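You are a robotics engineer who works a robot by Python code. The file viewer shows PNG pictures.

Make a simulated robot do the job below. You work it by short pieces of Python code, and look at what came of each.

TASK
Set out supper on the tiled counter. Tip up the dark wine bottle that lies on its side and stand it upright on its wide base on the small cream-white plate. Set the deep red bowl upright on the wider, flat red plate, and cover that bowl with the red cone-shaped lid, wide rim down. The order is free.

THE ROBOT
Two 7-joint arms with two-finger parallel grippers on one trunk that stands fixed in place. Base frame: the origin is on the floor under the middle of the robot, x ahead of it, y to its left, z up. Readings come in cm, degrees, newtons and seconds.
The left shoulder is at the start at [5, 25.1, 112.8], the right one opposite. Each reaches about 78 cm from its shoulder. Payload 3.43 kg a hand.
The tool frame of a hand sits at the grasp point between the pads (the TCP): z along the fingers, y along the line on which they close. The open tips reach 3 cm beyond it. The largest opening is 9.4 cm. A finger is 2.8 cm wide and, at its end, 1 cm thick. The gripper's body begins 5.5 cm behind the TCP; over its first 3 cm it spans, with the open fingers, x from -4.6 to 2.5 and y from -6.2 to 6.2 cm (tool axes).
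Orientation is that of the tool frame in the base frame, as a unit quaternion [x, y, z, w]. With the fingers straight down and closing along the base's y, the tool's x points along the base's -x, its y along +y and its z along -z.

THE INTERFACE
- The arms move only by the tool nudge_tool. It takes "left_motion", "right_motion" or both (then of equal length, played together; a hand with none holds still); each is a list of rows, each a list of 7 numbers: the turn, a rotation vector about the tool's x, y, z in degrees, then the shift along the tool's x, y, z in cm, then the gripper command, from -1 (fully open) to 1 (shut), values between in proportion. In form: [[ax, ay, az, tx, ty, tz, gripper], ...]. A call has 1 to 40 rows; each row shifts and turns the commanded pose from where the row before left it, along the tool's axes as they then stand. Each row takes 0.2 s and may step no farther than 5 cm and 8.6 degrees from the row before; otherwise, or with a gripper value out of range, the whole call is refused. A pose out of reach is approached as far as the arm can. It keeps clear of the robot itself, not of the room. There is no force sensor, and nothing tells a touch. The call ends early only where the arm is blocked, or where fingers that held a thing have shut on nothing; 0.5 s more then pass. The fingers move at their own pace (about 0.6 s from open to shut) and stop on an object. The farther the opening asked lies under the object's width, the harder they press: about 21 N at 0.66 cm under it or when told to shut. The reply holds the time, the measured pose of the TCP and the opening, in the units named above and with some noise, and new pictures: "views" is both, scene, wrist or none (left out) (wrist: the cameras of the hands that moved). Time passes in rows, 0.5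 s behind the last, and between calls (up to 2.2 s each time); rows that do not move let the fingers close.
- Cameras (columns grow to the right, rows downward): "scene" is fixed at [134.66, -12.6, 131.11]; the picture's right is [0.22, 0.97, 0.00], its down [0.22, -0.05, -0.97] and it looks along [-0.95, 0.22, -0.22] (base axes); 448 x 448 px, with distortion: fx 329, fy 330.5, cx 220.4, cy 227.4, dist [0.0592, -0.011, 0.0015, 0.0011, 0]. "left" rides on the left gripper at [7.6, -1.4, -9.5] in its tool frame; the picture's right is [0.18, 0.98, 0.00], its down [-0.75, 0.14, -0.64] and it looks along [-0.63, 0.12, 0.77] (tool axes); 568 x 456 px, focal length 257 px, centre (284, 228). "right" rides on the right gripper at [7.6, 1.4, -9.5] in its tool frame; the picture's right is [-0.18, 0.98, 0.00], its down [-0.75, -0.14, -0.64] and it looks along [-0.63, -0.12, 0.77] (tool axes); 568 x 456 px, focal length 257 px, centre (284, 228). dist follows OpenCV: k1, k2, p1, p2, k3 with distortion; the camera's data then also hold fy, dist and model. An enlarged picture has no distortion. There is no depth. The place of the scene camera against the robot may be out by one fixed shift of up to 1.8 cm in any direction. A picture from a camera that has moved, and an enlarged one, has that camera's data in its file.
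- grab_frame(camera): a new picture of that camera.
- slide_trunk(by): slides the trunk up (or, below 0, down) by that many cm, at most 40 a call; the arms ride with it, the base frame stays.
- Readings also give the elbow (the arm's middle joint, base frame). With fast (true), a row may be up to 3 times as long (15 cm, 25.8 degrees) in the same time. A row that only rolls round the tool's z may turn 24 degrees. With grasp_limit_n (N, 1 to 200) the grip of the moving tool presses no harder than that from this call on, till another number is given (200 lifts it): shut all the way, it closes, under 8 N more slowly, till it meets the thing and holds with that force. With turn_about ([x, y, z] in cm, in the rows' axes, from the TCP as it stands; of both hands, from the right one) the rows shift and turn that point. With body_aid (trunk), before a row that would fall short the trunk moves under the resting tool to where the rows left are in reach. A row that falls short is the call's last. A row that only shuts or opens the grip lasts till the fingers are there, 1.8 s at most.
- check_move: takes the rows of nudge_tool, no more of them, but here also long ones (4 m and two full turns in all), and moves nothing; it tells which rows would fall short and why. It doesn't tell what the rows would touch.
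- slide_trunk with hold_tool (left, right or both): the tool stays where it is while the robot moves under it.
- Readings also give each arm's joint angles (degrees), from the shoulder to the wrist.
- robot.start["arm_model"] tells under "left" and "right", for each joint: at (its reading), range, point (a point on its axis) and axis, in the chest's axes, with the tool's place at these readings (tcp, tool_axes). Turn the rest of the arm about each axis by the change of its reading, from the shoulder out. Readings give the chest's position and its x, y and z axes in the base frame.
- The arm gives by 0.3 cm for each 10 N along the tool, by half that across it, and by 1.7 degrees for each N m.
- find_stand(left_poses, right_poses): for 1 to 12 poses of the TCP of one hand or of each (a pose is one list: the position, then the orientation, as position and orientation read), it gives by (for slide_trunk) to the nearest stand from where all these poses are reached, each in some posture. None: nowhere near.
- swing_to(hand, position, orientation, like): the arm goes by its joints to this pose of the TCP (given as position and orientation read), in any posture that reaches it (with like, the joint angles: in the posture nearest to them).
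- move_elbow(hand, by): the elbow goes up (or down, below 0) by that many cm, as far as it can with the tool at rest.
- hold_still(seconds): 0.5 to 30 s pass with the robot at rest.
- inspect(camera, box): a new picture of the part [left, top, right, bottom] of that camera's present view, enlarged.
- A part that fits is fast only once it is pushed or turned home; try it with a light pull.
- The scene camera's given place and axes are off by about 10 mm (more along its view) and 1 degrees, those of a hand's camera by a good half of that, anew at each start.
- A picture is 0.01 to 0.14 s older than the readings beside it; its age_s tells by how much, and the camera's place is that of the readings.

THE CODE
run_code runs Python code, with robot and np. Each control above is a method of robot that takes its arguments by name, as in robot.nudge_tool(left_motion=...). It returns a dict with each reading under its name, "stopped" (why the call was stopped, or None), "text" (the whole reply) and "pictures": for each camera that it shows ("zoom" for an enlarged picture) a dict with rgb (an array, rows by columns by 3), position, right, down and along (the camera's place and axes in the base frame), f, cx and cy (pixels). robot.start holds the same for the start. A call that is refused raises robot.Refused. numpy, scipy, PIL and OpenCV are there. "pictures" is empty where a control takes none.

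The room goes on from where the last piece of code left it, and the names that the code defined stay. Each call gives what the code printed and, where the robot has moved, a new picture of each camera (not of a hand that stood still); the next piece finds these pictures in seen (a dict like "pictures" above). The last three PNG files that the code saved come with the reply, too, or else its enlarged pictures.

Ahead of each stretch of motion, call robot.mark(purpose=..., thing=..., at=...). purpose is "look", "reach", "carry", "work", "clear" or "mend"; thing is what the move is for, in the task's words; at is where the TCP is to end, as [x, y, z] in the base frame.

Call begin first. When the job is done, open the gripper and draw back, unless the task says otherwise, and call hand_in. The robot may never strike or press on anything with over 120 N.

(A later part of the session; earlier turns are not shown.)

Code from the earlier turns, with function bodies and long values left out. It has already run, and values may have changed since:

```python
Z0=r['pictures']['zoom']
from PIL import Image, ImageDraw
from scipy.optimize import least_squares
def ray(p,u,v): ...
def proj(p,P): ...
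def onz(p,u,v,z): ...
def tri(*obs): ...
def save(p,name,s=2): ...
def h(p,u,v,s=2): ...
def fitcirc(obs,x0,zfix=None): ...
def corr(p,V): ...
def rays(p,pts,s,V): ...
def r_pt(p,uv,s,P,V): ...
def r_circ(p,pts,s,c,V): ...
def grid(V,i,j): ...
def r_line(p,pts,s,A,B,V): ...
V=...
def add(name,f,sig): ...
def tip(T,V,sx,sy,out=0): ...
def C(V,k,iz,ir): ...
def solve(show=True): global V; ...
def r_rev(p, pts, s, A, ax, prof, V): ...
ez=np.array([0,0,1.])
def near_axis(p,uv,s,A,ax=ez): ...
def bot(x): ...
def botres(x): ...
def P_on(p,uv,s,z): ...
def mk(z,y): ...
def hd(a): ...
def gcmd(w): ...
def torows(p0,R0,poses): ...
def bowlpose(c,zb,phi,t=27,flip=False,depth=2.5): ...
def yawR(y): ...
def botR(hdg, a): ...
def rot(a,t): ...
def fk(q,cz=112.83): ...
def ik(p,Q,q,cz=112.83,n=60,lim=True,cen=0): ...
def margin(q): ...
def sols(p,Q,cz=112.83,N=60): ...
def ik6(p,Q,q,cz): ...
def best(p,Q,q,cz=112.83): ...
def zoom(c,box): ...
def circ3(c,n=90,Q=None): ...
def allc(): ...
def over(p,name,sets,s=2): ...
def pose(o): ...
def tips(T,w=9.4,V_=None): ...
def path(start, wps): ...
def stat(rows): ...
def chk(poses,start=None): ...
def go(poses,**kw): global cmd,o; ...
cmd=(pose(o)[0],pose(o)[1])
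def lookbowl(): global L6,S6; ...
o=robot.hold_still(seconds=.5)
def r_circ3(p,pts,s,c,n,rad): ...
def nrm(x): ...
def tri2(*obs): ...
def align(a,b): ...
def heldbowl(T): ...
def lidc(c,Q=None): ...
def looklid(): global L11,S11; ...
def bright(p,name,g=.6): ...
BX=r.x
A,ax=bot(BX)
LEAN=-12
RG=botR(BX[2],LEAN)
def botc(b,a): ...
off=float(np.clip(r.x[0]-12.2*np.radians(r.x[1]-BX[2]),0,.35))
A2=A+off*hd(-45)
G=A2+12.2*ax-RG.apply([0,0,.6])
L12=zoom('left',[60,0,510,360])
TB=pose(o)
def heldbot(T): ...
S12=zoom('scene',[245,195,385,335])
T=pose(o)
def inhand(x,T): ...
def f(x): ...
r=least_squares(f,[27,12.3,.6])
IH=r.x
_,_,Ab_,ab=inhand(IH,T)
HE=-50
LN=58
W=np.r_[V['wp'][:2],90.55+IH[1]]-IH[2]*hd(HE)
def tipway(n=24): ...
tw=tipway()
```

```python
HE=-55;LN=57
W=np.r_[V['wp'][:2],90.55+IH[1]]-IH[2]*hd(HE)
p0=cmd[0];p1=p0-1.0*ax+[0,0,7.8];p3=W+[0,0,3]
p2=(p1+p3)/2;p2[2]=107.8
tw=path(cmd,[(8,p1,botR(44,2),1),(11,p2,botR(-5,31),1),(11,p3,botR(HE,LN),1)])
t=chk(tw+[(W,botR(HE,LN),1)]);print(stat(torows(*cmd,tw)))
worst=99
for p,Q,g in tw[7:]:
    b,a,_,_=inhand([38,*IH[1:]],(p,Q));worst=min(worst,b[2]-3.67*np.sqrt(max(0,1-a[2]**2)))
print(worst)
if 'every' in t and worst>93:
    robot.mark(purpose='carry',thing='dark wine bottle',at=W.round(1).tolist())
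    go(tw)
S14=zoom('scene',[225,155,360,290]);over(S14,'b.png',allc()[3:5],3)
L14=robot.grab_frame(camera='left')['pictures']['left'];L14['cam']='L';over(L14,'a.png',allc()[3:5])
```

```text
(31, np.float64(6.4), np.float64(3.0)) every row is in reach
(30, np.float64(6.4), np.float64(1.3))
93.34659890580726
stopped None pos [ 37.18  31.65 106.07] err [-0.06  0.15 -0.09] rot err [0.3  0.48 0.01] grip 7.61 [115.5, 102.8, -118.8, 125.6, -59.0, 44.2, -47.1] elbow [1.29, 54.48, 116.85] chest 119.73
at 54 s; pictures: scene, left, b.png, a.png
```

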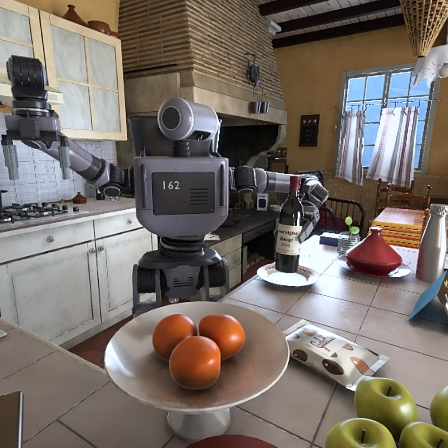

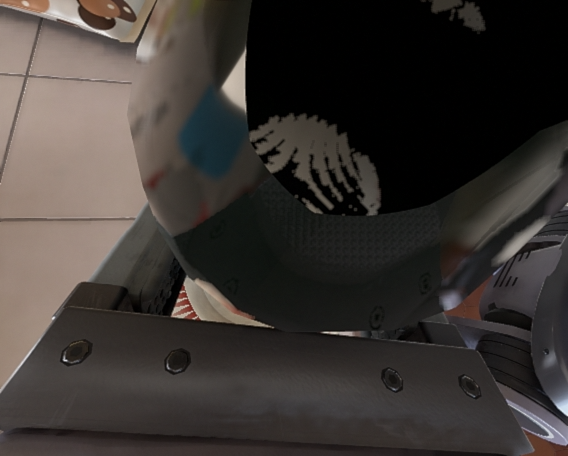

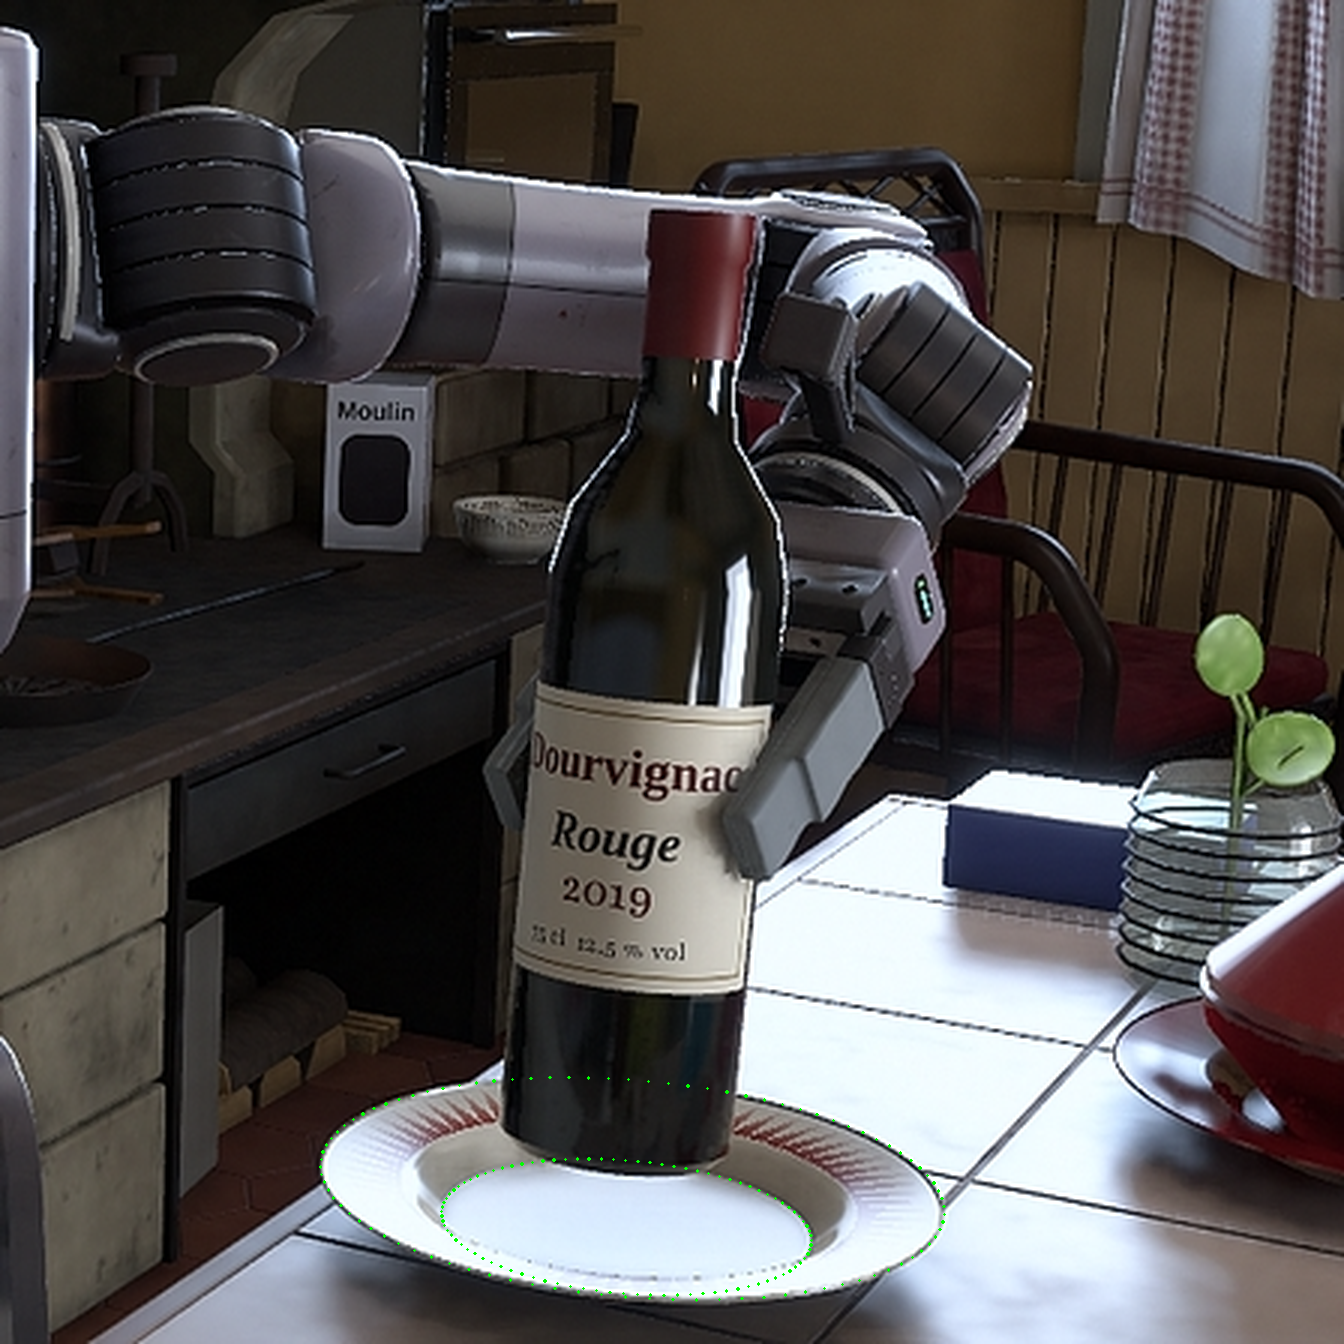

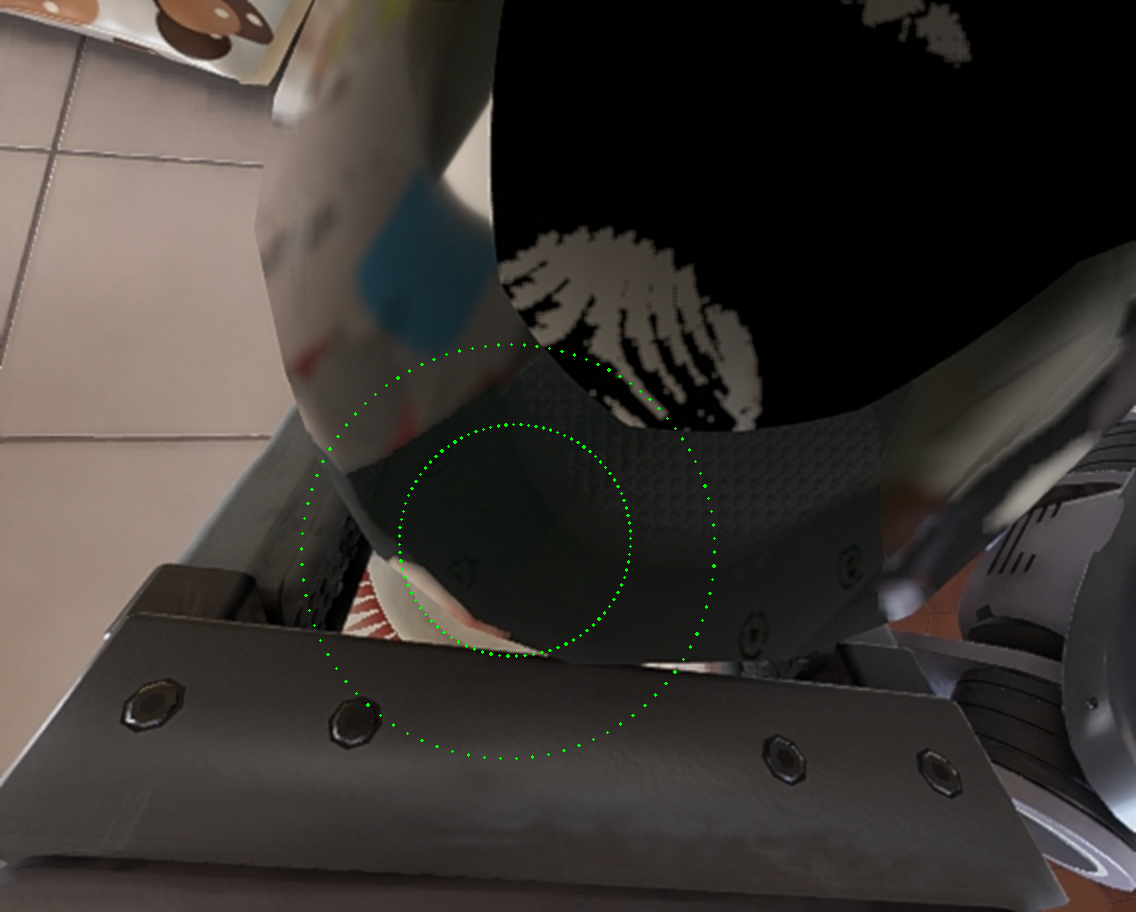

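```python
T=pose(o)
PROF=[(0,3.23),(0.5,3.65),(18.4,3.65),(20.75,3.12),(23.05,1.68),(24,1.55)]
def f(x):
    b=x[:3];a=nrm(x[3:])
    c=T[1].inv().apply(b+12.6*a-T[0])
    return np.r_[np.abs(r_line(S14,[(545,600),(537,690),(513,960),(504,1110),(783,620),(773,705),(746,985),(732,1140)],3,b,b+a,V))-3.65,
      np.abs(r_line(S14,[(650,215),(648,250),(759,220),(755,258)],3,b,b+a,V))-1.62,
      r_pt(S14,(705,209),3,b+29.96*a,V)*.7,
      r_circ3(S14,[(540,1157),(590,1171),(650,1176),(700,1171)],3,b,a,3.23),
      r_rev(L14,[(255,228),(285,385),(315,440),(385,555),(575,663),(700,662),(800,655),(880,622),(1000,520),(1130,390)],2,b,a,PROF,V),c[1]]
r=least_squares(f,[37.7,30.9,93.5,0.001,0.001],x_scale=[1,1,1,.1,.1]);print(r.x.round(3),r.fun.round(2))
b=r.x[:3];a=nrm(r.x[3:]);print('tilt in-plane',np.degrees(np.arcsin(a@hd(HE))),'side',np.degrees(np.arcsin(a@hd(HE-90))),T[1].inv().apply(b+12.6*a-T[0]))
over(S14,'b.png',botc(b,a),3);over(L14,'a.png',botc(b,a)[:5]+[circ3(np.r_[b+20.75*a,3.12],60)])
```

```text
[38.641 29.848 93.62  -0.072  0.079] [ 0.09  0.08  0.05 -0.11 -0.02 -0.05  0.    0.06  0.01 -0.04  0.06  0.06  0.02  0.05 -0.02 -0.01  0.03  0.   -0.   -0.01  0.02 -0.04 -0.06  0.01  0.01  0.04
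  0.02 -0.02 -0.03  0.  ]
tilt in-plane -6.055176541814779 side 0.7420158622930881 [0.61007696 0.00038809 0.77800371]
at 54 s; pictures: b.png, a.png
```

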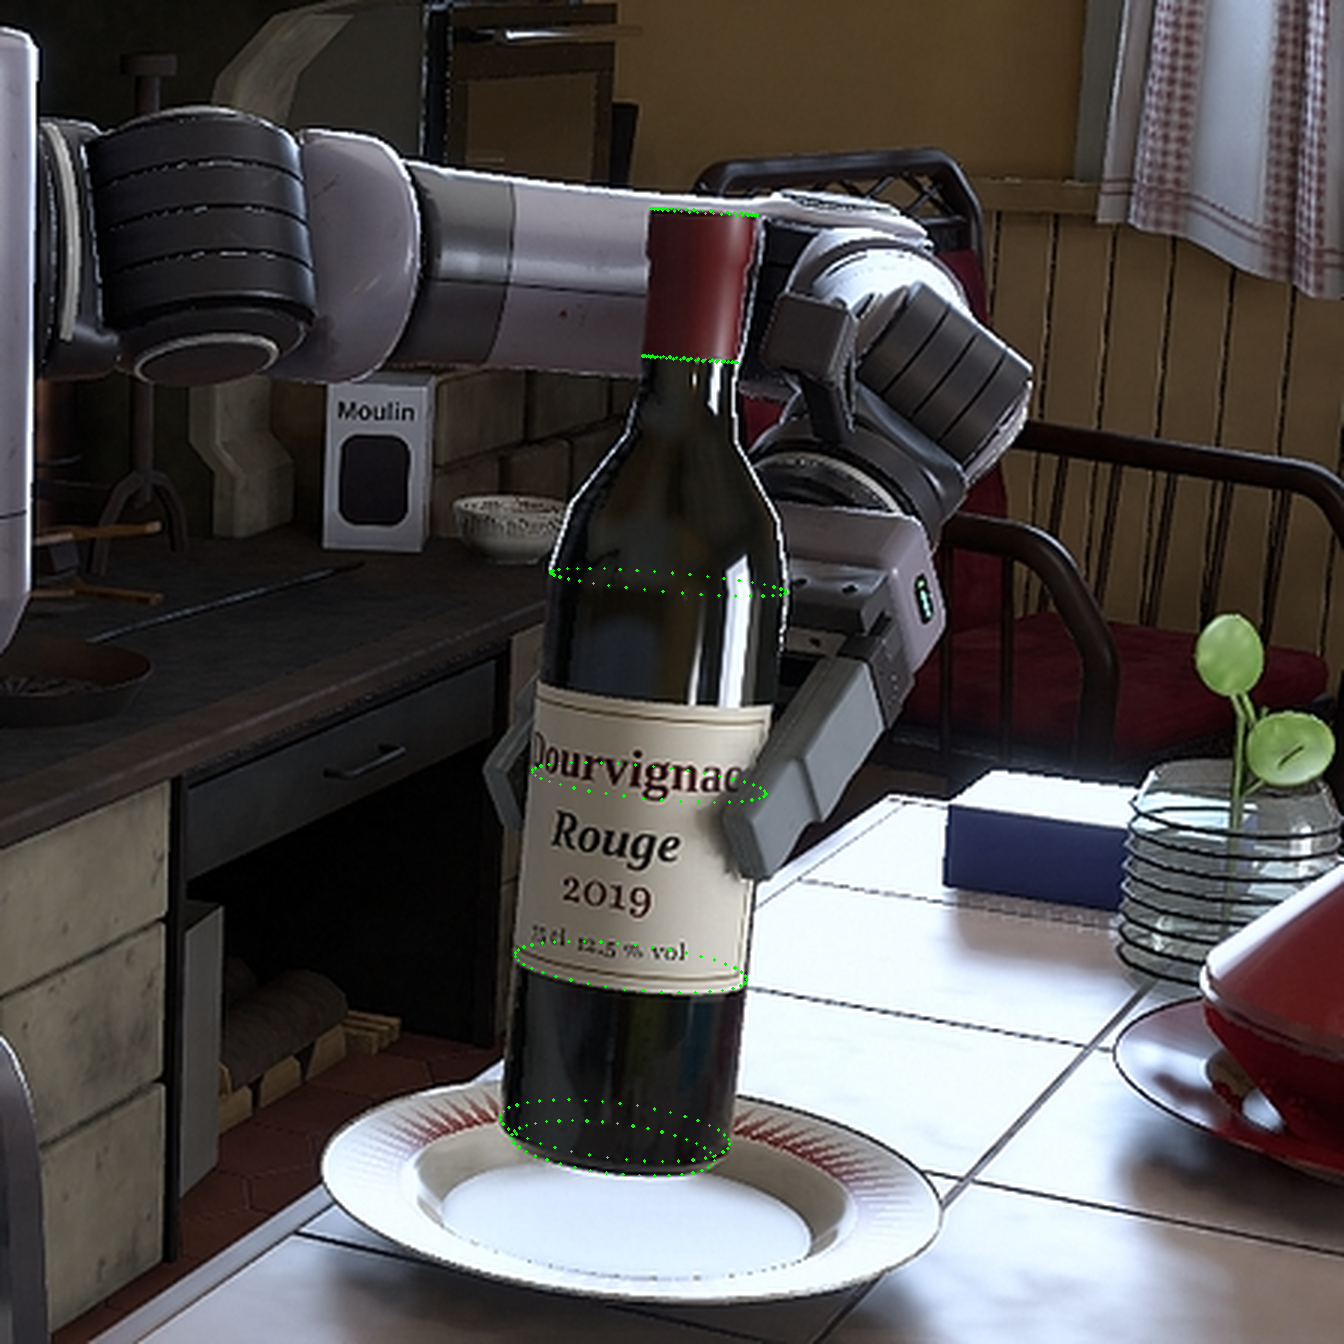

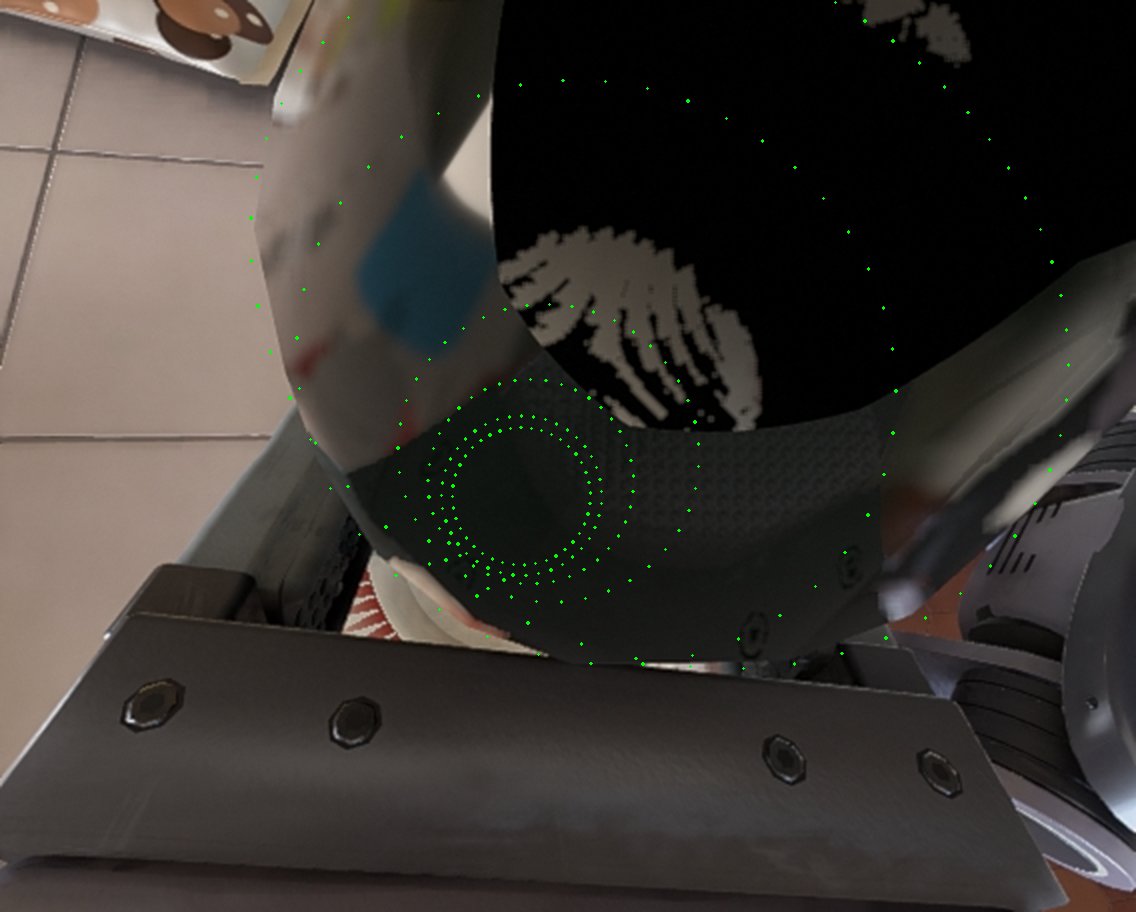

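```python
Ab_=T[1].inv().apply(b-T[0]);ab=T[1].inv().apply(a)
Rf=align(a,ez)*T[1]
pf=np.r_[V['wp'][:2],V['wp'][4]]-Rf.apply(Ab_);print(pf)
robot.mark(purpose='carry',thing='dark wine bottle',at=pf.round(1).tolist())
go(path(cmd,[(4,pf+[0,0,1.1],Rf,1),(4,pf+[0,0,-.03],Rf,1)]))
bt=np.r_[V['wp'][:2],V['wp'][4]]
S15=zoom('scene',[225,160,360,295]);over(S15,'b.png',allc()[3:5]+botc(bt,ez),3)
L15=robot.grab_frame(camera='left')['pictures']['left'];L15['cam']='L';over(L15,'a.png',botc(bt,ez)[:5]+[circ3(np.r_[bt+20.75*ez,3.12],60)])
```

```text
[ 37.11856445  31.66953668 103.17779734]
stopped None pos [ 37.15  31.77 103.09] err [ 0.03  0.1  -0.06] rot err [-0.02  0.27  0.11] grip 7.61 [111.7, 99.7, -118.9, 124.7, -64.5, 44.5, -43.0] elbow [2.3, 54.91, 117.46] chest 119.73
at 56 s; pictures: scene, left, b.png, a.png
```

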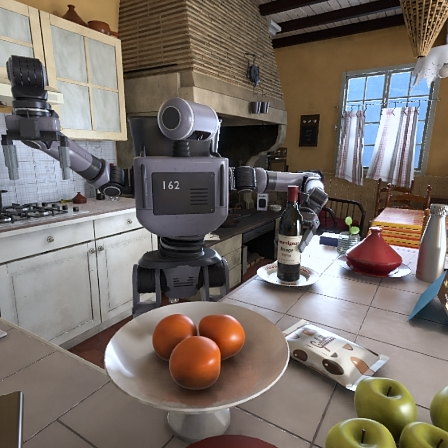

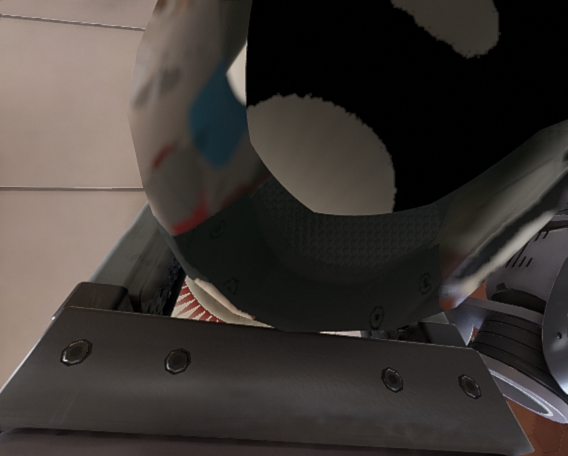

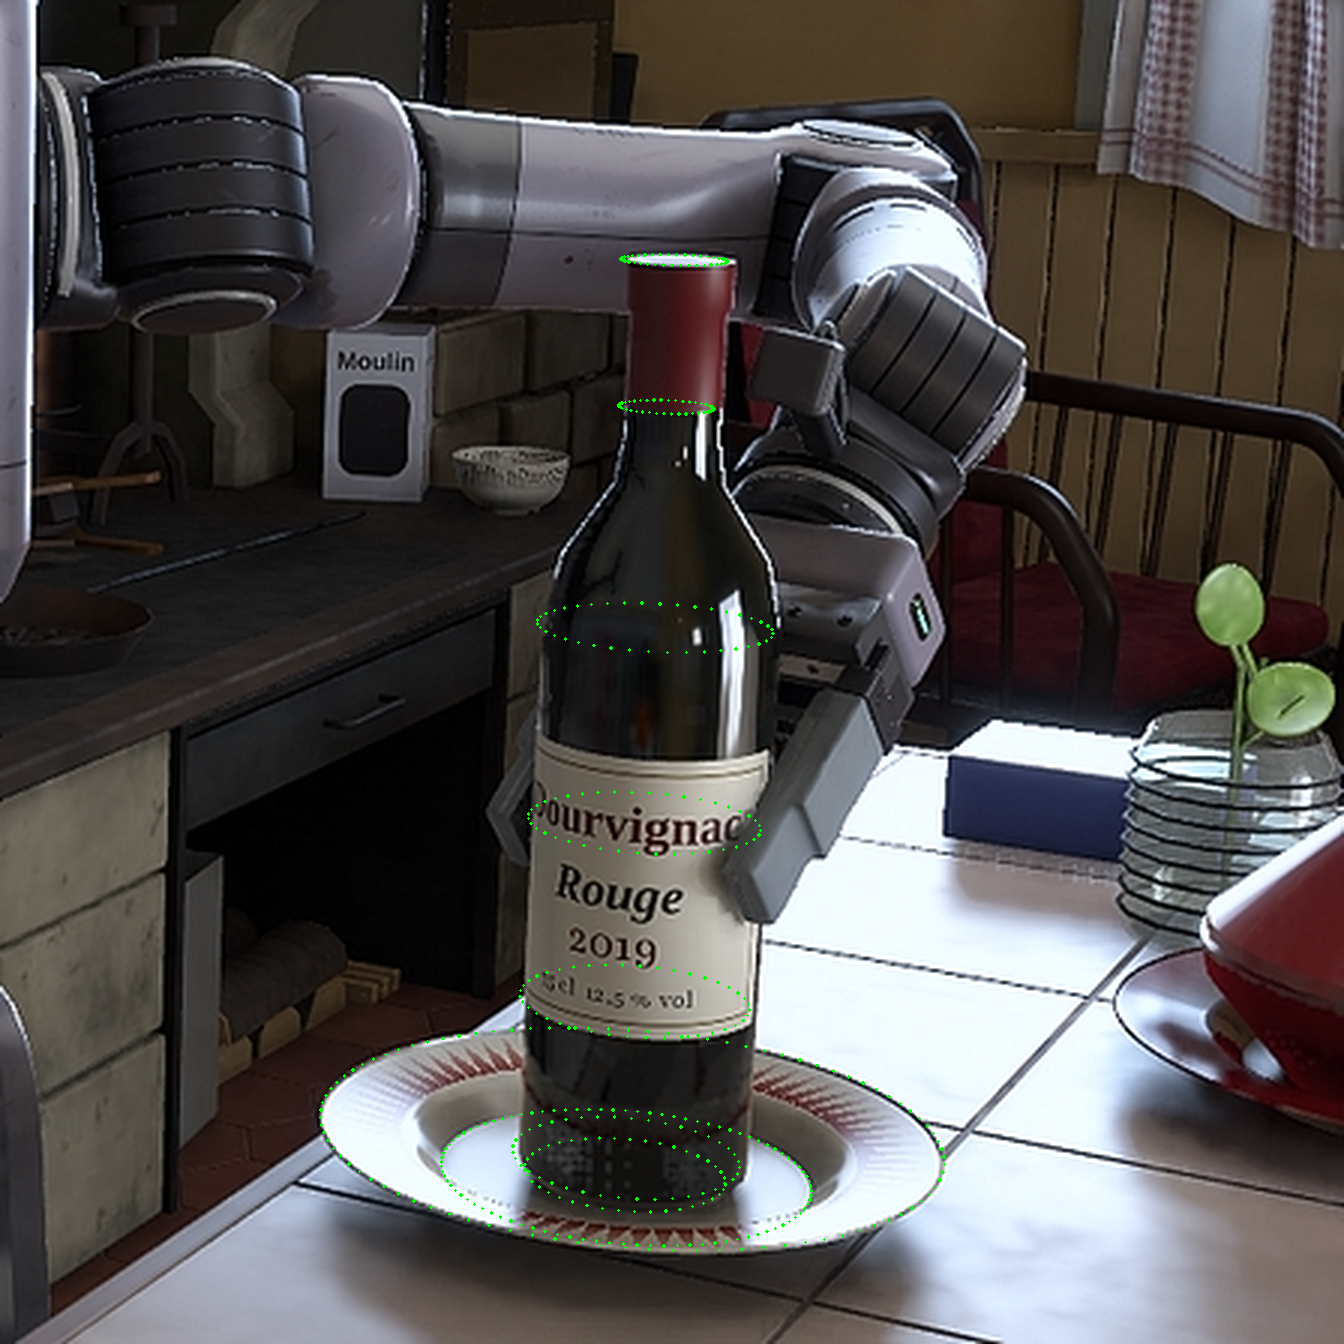

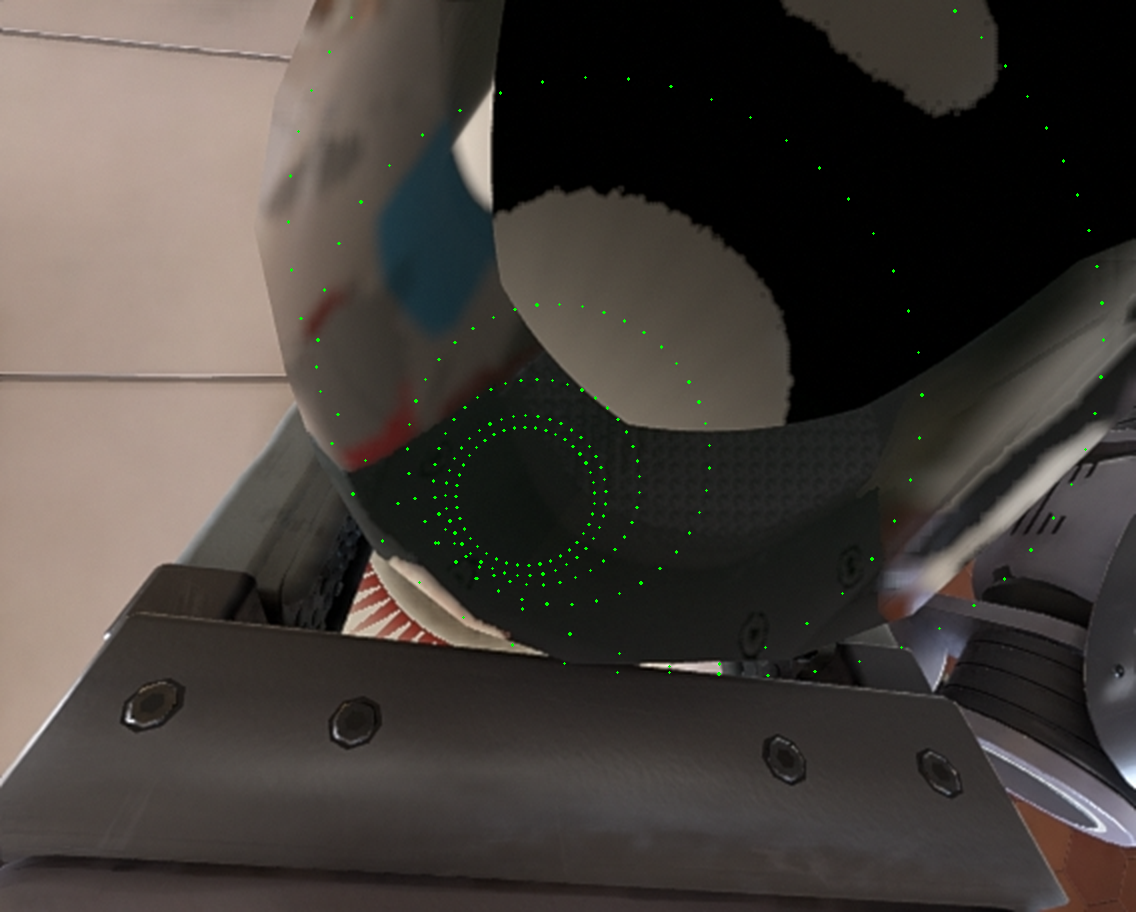

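```python
pl=cmd[0]+[0,0,-.12]
pe=pl-12*hd(HE)+[0,0,11]
back=path((pl,Rf),[(5,pl-4*hd(HE)+[0,0,2.5],Rf,-1),(6,pe,Rf,-1)])
t=chk([(pl,Rf,1)]+back)
if 'every' in t:
    go([(pl,Rf,1)])
    robot.mark(purpose='clear',thing='dark wine bottle',at=pe.round(1).tolist())
    go([(pl,Rf,-1)])
    if o['left_grip_width']>9: go(back)
S16=zoom('scene',[225,160,360,295]);over(S16,'b.png',allc()[3:5]+botc(bt,ez),2)
S17=zoom('scene',[334,208,414,288]);over(S17,'c.png',[circ3(np.r_[V['b2'],8.78]),allc()[1]],2)
S18=zoom('scene',[240,190,448,398]);Image.fromarray(np.hstack([Z0['rgb'],S18['rgb']])).resize((1792,896),Image.LANCZOS).save('a.png')
```

```text
(12, np.float64(0.0), np.float64(2.5)) every row is in reach
stopped None pos [ 37.13  31.78 103.08] err [0.01 0.11 0.05] rot err [0.01 0.08 0.13] grip 7.61 [111.6, 99.7, -118.9, 124.6, -64.3, 44.4, -43.4] elbow [2.3, 54.91, 117.46] chest 119.74
stopped None pos [ 37.29  31.75 102.94] err [ 0.17  0.08 -0.09] rot err [-0.18  0.06  0.2 ] grip 9.38 [111.4, 99.6, -119.2, 124.6, -64.2, 43.9, -43.7] elbow [2.38, 54.62, 117.76] chest 119.76
stopped None pos [ 30.34  41.59 114.21] err [0.1  0.09 0.18] rot err [-0.09  0.13  0.08] grip 9.38 [121.4, 114.8, -96.7, 117.2, -53.2, 81.7, -45.4] elbow [-3.96, 53.1, 113.94] chest 119.77
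at 61 s; pictures: scene, left, b.png, c.png, a.png
```

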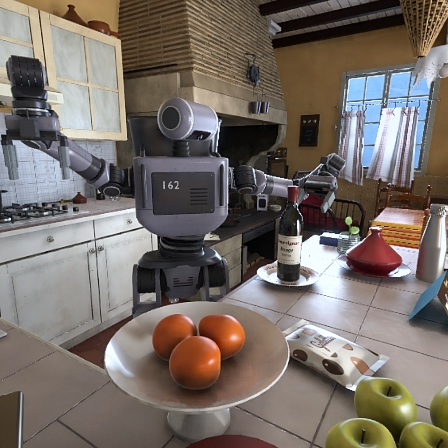

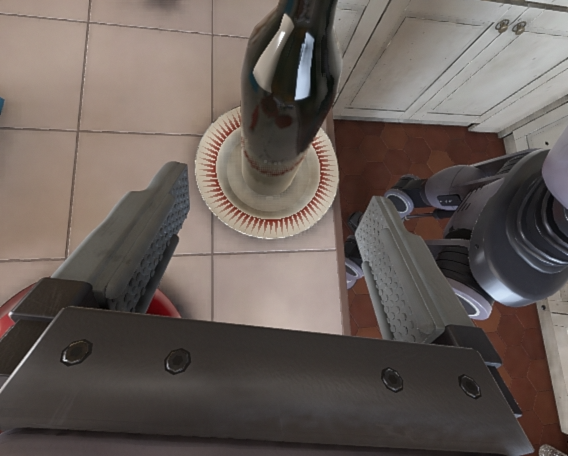

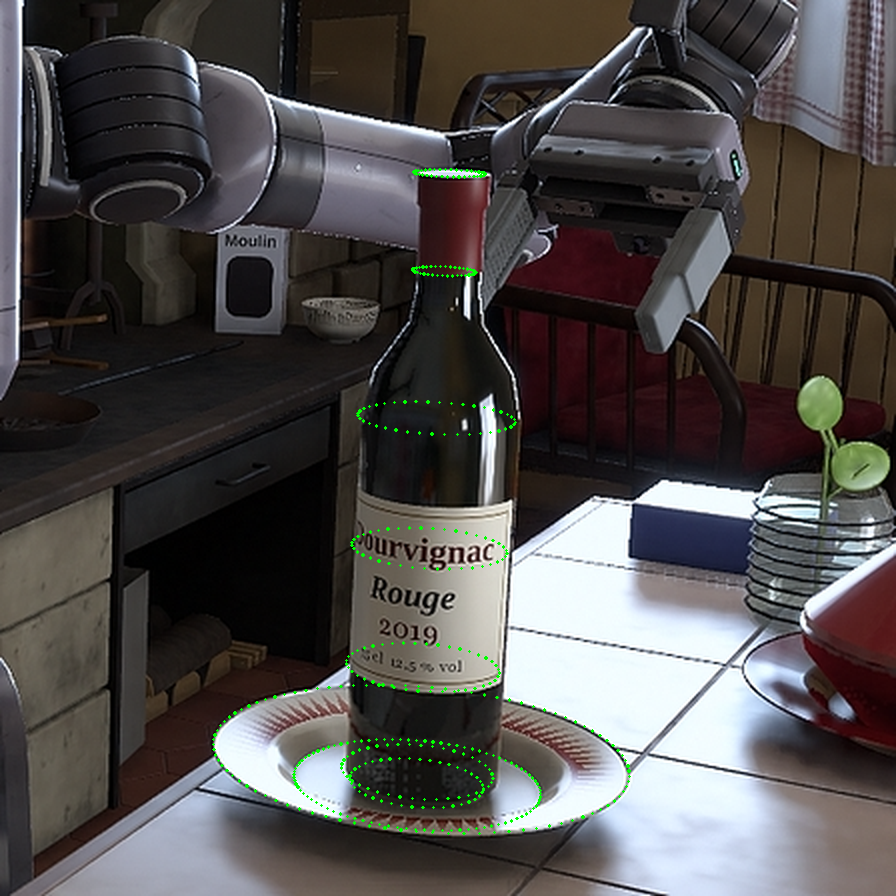

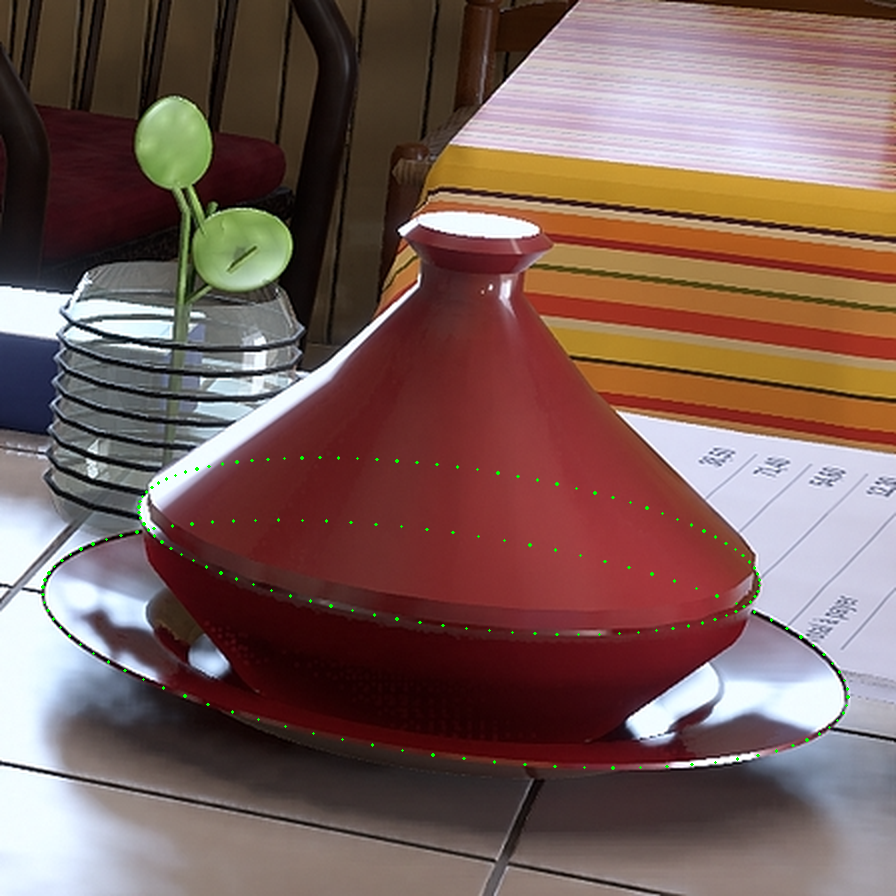

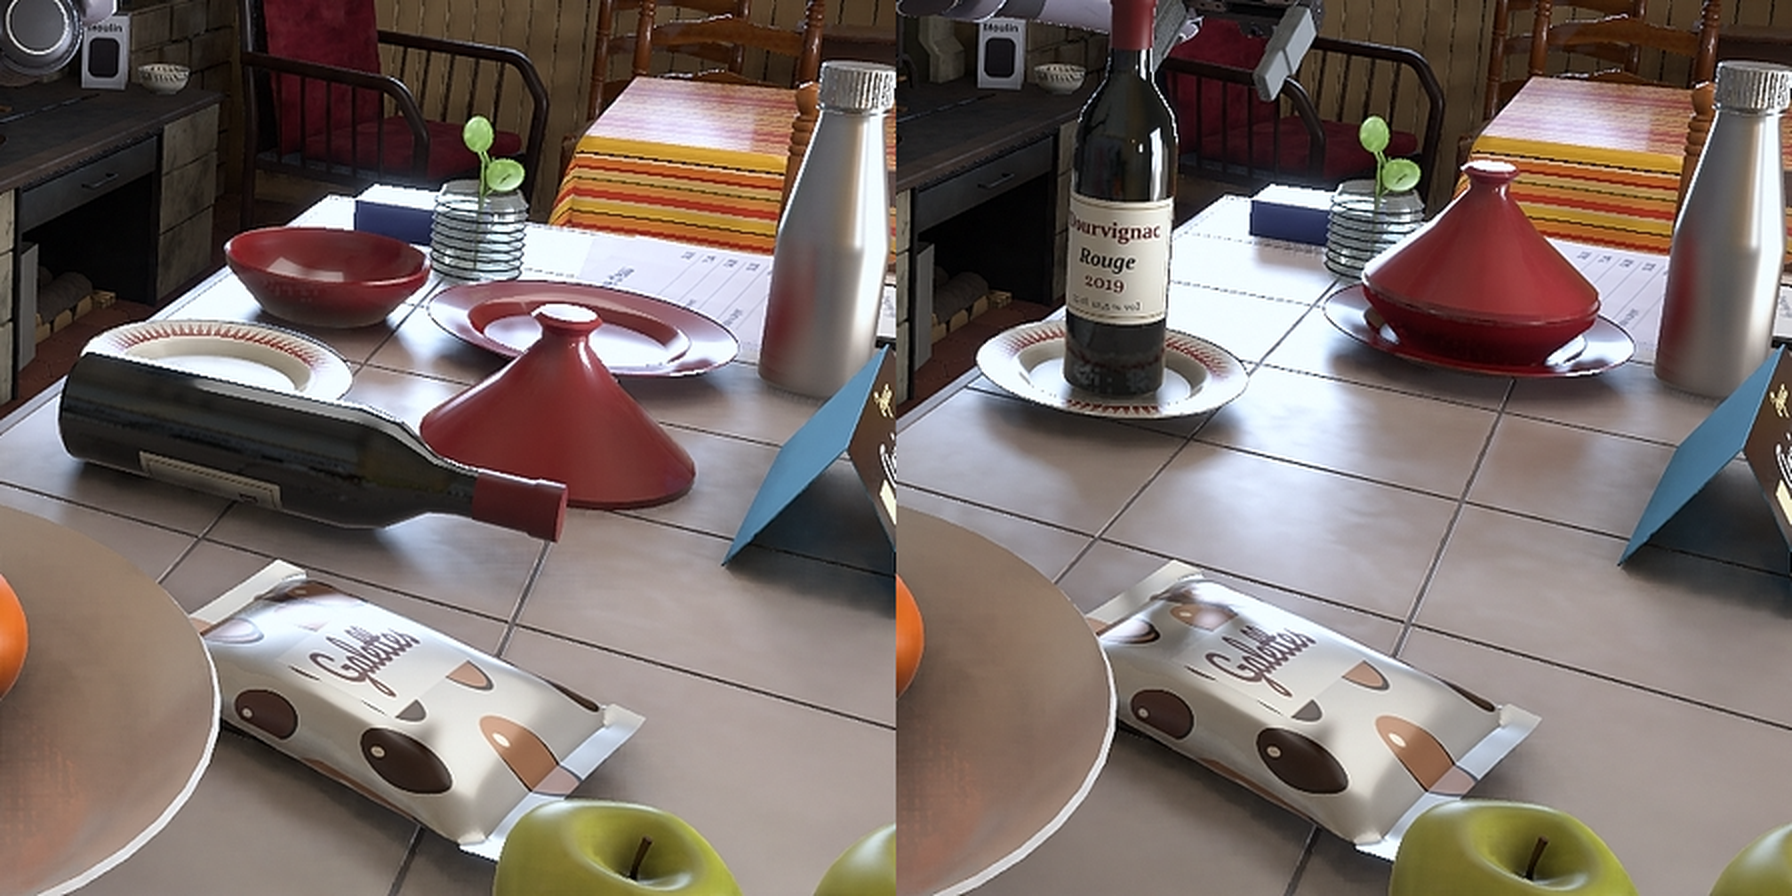

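Request:
hand_in()

```text
Handed in.
```

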